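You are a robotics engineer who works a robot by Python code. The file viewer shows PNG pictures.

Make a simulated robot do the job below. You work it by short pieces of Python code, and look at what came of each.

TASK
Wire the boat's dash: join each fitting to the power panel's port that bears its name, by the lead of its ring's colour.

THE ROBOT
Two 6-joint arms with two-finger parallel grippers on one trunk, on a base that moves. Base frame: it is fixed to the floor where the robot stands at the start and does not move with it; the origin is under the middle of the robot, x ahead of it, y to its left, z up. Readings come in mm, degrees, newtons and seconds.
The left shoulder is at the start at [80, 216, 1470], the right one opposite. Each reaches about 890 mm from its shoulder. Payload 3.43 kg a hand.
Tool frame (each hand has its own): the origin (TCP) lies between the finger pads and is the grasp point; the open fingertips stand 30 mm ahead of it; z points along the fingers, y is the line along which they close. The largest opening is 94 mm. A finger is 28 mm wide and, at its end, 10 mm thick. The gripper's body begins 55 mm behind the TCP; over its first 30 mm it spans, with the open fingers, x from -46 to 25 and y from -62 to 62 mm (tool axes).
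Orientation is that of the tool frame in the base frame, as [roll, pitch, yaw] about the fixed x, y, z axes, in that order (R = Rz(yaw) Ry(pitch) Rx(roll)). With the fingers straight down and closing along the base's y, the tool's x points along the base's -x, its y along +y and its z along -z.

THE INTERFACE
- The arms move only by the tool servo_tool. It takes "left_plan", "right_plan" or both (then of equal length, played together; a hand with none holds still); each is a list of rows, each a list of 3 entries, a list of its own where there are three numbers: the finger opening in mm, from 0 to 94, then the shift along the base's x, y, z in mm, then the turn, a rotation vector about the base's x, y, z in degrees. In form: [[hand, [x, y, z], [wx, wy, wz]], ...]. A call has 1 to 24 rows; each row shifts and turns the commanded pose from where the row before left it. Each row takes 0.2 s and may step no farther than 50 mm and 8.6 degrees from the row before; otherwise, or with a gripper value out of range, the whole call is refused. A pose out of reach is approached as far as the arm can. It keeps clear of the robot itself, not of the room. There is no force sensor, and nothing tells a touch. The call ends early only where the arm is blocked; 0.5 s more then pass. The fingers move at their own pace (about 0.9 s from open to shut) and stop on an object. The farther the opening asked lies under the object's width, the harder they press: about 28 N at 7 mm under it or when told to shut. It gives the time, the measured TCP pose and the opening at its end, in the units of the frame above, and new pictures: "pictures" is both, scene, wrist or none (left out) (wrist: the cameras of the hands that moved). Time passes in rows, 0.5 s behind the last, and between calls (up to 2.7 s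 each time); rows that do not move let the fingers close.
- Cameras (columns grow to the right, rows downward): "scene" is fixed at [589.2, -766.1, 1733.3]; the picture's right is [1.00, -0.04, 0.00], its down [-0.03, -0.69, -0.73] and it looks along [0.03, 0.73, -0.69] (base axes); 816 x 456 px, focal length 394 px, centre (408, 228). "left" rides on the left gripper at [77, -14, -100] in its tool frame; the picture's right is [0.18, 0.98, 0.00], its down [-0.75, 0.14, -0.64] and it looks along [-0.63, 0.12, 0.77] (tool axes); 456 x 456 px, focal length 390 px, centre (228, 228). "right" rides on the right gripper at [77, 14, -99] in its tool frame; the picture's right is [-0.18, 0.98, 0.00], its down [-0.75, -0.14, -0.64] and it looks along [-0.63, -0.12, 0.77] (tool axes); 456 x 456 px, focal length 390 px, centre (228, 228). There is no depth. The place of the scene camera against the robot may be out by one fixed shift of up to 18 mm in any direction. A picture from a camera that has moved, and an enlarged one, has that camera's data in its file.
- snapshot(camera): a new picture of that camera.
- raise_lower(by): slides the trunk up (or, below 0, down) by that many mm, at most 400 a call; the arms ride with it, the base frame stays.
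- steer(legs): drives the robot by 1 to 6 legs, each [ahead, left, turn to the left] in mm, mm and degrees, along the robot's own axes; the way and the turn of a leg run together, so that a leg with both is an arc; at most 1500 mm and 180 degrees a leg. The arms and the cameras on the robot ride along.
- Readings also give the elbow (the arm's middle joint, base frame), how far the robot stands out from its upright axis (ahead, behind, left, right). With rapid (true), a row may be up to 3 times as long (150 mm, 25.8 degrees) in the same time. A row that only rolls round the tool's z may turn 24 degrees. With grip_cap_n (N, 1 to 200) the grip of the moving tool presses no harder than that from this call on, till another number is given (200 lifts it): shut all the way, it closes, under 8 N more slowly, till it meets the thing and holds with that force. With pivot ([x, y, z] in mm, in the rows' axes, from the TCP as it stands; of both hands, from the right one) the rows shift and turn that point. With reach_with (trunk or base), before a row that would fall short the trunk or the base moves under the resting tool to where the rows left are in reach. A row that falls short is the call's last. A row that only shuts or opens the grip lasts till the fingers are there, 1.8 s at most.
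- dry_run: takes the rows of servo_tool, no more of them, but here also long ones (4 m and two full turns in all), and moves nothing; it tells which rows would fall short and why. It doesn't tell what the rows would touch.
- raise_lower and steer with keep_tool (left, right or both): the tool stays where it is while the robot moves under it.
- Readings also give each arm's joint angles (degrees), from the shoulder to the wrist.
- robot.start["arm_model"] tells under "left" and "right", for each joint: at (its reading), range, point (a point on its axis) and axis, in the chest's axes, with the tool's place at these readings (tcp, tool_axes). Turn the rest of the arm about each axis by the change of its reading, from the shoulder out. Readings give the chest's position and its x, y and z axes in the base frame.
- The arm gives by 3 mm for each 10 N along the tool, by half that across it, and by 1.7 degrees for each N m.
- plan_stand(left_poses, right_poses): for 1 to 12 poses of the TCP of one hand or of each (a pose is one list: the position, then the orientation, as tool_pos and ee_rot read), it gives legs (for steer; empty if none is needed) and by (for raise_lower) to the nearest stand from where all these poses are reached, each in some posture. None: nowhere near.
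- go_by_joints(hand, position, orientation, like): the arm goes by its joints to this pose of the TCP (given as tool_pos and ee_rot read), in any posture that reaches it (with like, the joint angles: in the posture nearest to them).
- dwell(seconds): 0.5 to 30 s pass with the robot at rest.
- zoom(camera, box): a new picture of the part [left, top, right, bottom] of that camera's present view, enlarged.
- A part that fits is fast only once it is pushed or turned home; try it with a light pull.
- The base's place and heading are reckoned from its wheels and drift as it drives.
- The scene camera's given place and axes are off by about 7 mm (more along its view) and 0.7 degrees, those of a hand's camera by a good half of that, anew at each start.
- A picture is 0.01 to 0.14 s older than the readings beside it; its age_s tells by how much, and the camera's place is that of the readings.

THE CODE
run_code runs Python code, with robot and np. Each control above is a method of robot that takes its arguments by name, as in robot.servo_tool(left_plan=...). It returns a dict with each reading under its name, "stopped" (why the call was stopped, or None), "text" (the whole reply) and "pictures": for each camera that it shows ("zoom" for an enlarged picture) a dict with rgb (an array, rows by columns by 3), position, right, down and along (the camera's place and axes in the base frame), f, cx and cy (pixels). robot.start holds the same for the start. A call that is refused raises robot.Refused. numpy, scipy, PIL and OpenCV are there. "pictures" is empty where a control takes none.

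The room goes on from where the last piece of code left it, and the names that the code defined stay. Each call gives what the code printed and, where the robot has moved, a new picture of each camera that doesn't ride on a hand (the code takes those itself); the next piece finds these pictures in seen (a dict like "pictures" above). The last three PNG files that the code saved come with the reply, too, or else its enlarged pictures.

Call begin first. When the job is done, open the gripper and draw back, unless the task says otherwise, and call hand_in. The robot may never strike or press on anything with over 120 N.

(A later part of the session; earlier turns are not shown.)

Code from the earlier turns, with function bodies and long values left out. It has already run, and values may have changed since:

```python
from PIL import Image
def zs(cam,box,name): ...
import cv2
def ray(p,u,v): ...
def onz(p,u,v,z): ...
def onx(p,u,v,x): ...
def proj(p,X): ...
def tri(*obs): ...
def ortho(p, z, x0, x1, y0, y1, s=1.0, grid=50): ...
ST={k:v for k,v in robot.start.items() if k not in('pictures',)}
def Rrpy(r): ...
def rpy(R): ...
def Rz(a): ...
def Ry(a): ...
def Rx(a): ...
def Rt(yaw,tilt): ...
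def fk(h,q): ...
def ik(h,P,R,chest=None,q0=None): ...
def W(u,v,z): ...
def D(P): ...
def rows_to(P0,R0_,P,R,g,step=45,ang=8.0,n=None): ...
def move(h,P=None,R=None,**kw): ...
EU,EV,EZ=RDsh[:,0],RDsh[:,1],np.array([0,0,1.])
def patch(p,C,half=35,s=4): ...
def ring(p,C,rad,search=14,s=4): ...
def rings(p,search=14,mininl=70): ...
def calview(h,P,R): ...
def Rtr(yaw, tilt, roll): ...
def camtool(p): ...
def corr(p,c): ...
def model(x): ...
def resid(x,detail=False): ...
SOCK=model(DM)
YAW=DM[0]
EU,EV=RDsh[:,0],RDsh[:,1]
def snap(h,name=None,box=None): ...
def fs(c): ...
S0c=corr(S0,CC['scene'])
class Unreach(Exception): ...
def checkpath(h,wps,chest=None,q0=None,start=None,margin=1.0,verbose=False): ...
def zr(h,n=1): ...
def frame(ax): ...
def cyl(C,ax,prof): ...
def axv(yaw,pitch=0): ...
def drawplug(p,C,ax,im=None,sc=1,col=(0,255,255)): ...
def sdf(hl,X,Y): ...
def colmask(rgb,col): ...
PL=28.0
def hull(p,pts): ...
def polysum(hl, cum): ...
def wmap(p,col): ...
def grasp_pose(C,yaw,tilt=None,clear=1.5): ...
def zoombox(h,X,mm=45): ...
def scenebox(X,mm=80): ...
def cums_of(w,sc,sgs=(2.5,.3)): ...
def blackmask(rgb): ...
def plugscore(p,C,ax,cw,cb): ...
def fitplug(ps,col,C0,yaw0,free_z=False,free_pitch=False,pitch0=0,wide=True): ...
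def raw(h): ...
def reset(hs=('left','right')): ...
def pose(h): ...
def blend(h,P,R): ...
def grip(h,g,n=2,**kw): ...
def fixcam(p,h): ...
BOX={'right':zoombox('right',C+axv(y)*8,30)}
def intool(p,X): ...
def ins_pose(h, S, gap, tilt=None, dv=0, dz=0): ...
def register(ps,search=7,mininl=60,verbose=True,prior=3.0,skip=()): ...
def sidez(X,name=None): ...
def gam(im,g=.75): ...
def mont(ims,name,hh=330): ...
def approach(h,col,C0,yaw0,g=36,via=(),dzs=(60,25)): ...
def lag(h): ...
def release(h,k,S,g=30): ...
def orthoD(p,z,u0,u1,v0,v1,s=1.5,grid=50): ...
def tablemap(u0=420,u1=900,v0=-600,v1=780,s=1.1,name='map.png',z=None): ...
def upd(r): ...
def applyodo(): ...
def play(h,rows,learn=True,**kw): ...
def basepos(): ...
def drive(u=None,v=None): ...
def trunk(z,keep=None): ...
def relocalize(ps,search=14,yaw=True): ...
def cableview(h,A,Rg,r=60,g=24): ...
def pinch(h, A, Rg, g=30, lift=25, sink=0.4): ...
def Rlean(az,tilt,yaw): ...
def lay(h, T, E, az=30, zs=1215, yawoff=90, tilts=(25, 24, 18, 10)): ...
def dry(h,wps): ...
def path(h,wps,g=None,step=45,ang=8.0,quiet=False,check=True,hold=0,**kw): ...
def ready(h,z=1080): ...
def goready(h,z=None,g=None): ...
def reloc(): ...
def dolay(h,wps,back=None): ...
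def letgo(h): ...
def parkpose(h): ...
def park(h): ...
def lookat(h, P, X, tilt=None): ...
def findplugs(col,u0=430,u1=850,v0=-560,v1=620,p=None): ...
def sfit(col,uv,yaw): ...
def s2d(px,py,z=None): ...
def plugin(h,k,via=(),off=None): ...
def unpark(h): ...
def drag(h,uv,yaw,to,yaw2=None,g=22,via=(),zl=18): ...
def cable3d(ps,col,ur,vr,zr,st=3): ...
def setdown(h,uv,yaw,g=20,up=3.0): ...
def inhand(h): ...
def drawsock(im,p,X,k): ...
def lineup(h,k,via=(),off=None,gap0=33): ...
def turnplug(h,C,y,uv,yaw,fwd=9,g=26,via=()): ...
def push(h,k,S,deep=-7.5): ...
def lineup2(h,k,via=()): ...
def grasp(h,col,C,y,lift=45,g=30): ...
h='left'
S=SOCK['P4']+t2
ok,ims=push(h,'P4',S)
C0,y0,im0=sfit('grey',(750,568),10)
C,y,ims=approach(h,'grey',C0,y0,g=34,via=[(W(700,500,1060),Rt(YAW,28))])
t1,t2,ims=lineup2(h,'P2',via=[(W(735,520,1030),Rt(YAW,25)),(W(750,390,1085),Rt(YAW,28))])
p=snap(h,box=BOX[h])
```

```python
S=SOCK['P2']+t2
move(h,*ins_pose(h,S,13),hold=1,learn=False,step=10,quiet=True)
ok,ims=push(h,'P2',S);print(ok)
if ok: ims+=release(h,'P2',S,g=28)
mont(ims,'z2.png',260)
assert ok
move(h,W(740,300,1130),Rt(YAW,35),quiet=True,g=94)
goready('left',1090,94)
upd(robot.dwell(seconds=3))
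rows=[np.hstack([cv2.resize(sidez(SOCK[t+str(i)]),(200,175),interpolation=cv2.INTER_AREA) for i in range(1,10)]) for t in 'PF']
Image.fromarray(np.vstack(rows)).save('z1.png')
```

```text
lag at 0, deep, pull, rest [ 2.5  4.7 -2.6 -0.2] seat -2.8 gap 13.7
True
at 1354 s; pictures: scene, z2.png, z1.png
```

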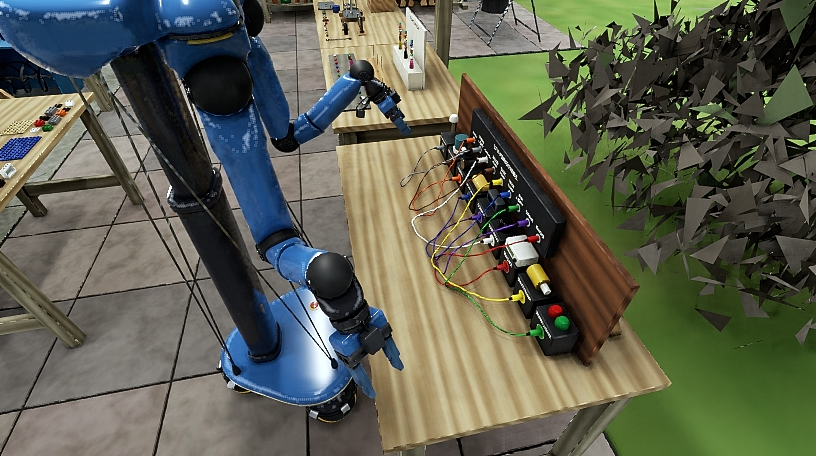

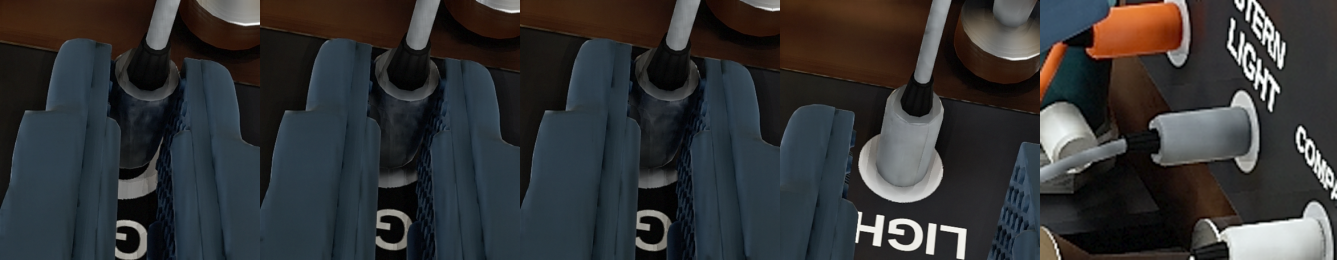

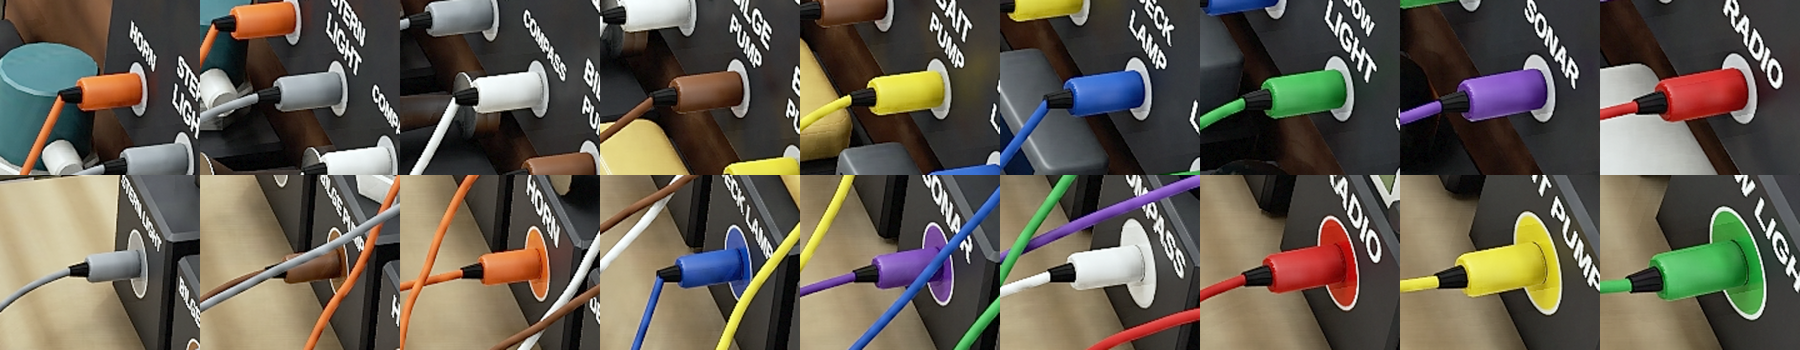

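```python
grip('right',94,1)
COL={'F':['grey','brown','orange','blue','purple','white','red','yellow','green'],'P':['orange','grey','white','brown','yellow','blue','green','purple','red']}
upd(robot.dwell(seconds=5))
tiles={}
for t in 'PF':
    out=[]
    for i in range(9):
        k=t+str(i+1);X=SOCK[k]-EZ*1.0;uv=proj(S0c,X);p=snap('scene',box=[uv[0]-68,uv[1]-38,uv[0]+68,uv[1]+38])
        b=blackmask(p['rgb']);m=colmask(p['rgb'],COL[t][i]);sc=p['f']/((X-p['position'])@p['along'])
        cw=cums_of(np.where(m,1.,-.8),sc)[1];cb=cums_of(np.where(b&~m,1.,-.8),sc)[1]
        gs=np.arange(-4,9,.25);s=[plugscore(p,X-EU*(g+PL/2),EU,cw,cb)[0] for g in gs];out.append(float(gs[np.argmax(s)]))
        c=proj(p,X).astype(int);im=drawplug(dict(p,rgb=gam(p['rgb'])),X-EU*PL/2,EU,sc=3);tiles[k]=im[(c[1]-30)*3:(c[1]+38)*3,(c[0]-85)*3:(c[0]+20)*3]
    print(t,out)
ks=list(tiles);Image.fromarray(np.vstack([np.hstack([tiles[k] for k in ks[j:j+6]]) for j in (0,6,12)])).save('z1.png')
snap('scene','z2.png',box=[380,100,640,370]);print(ST['left_finger_gap'],ST['right_finger_gap'])
```

```text
P [0.0, -0.5, 0.5, 0.25, -0.25, 0.0, 0.0, -0.25, -0.5]
F [-1.25, -3.5, -1.75, -1.5, 0.0, -1.5, -2.25, -1.75, -1.75]
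94.0 94.0
at 1359 s; pictures: scene, z1.png, z2.png
```

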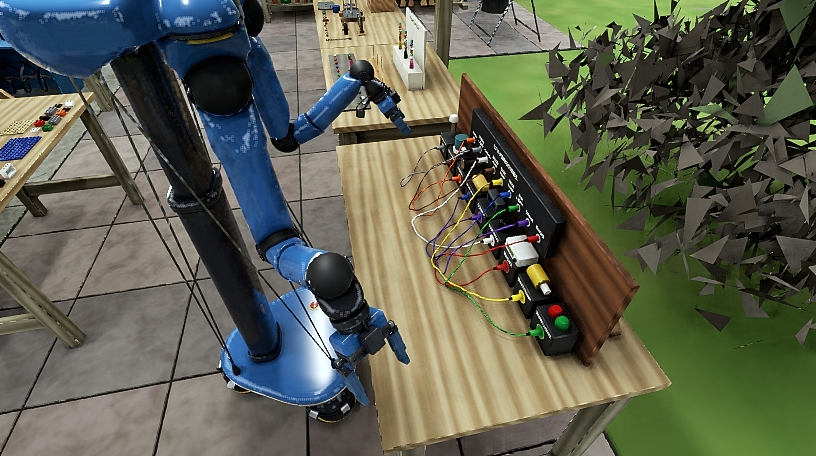

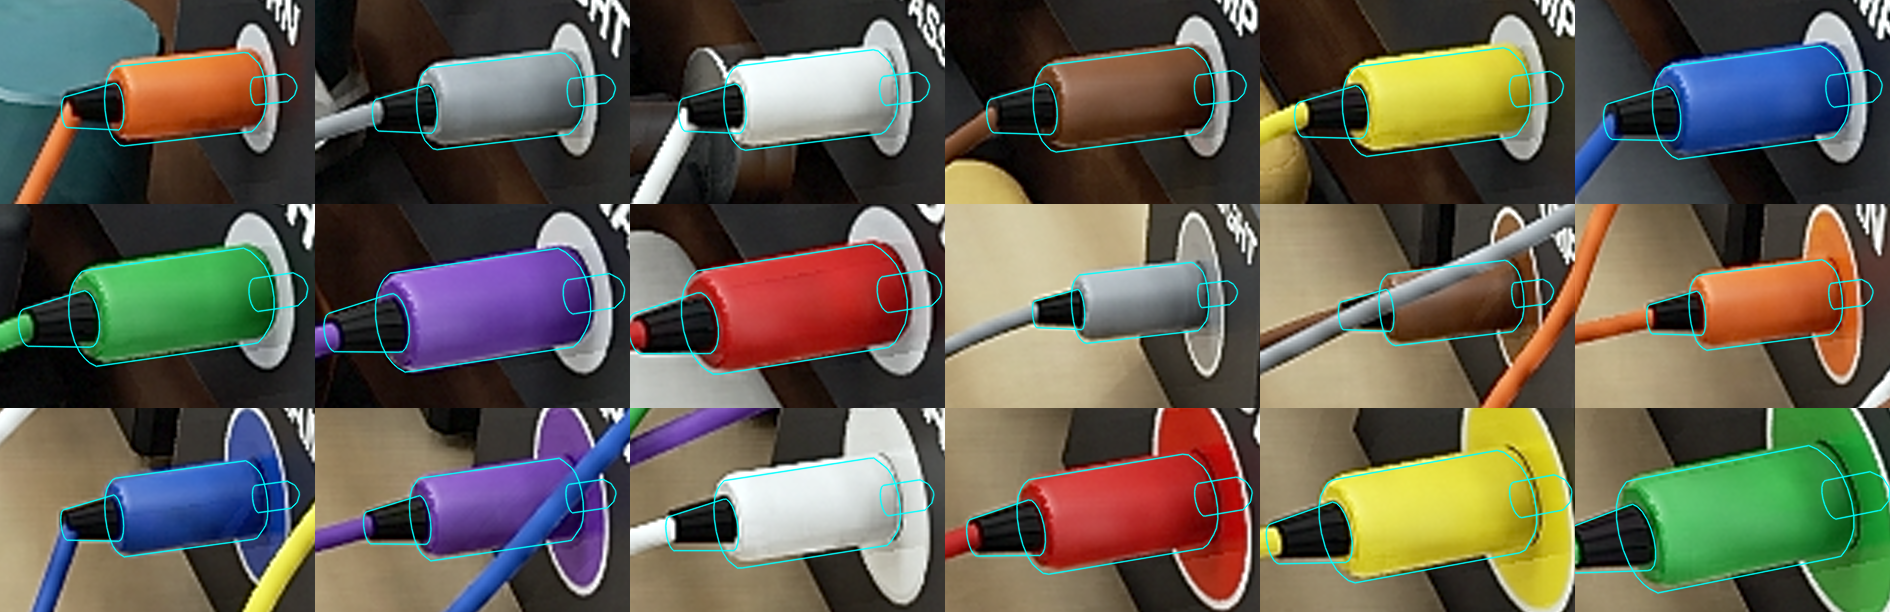

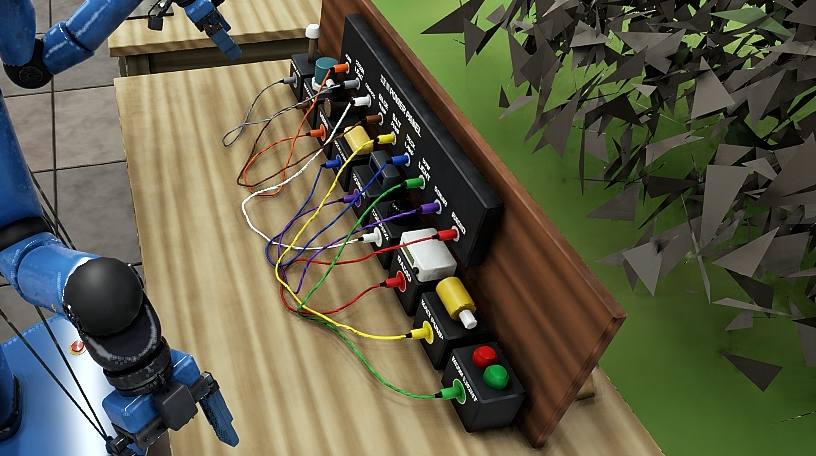

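Request:
hand_in()

```text
Handed in.
```

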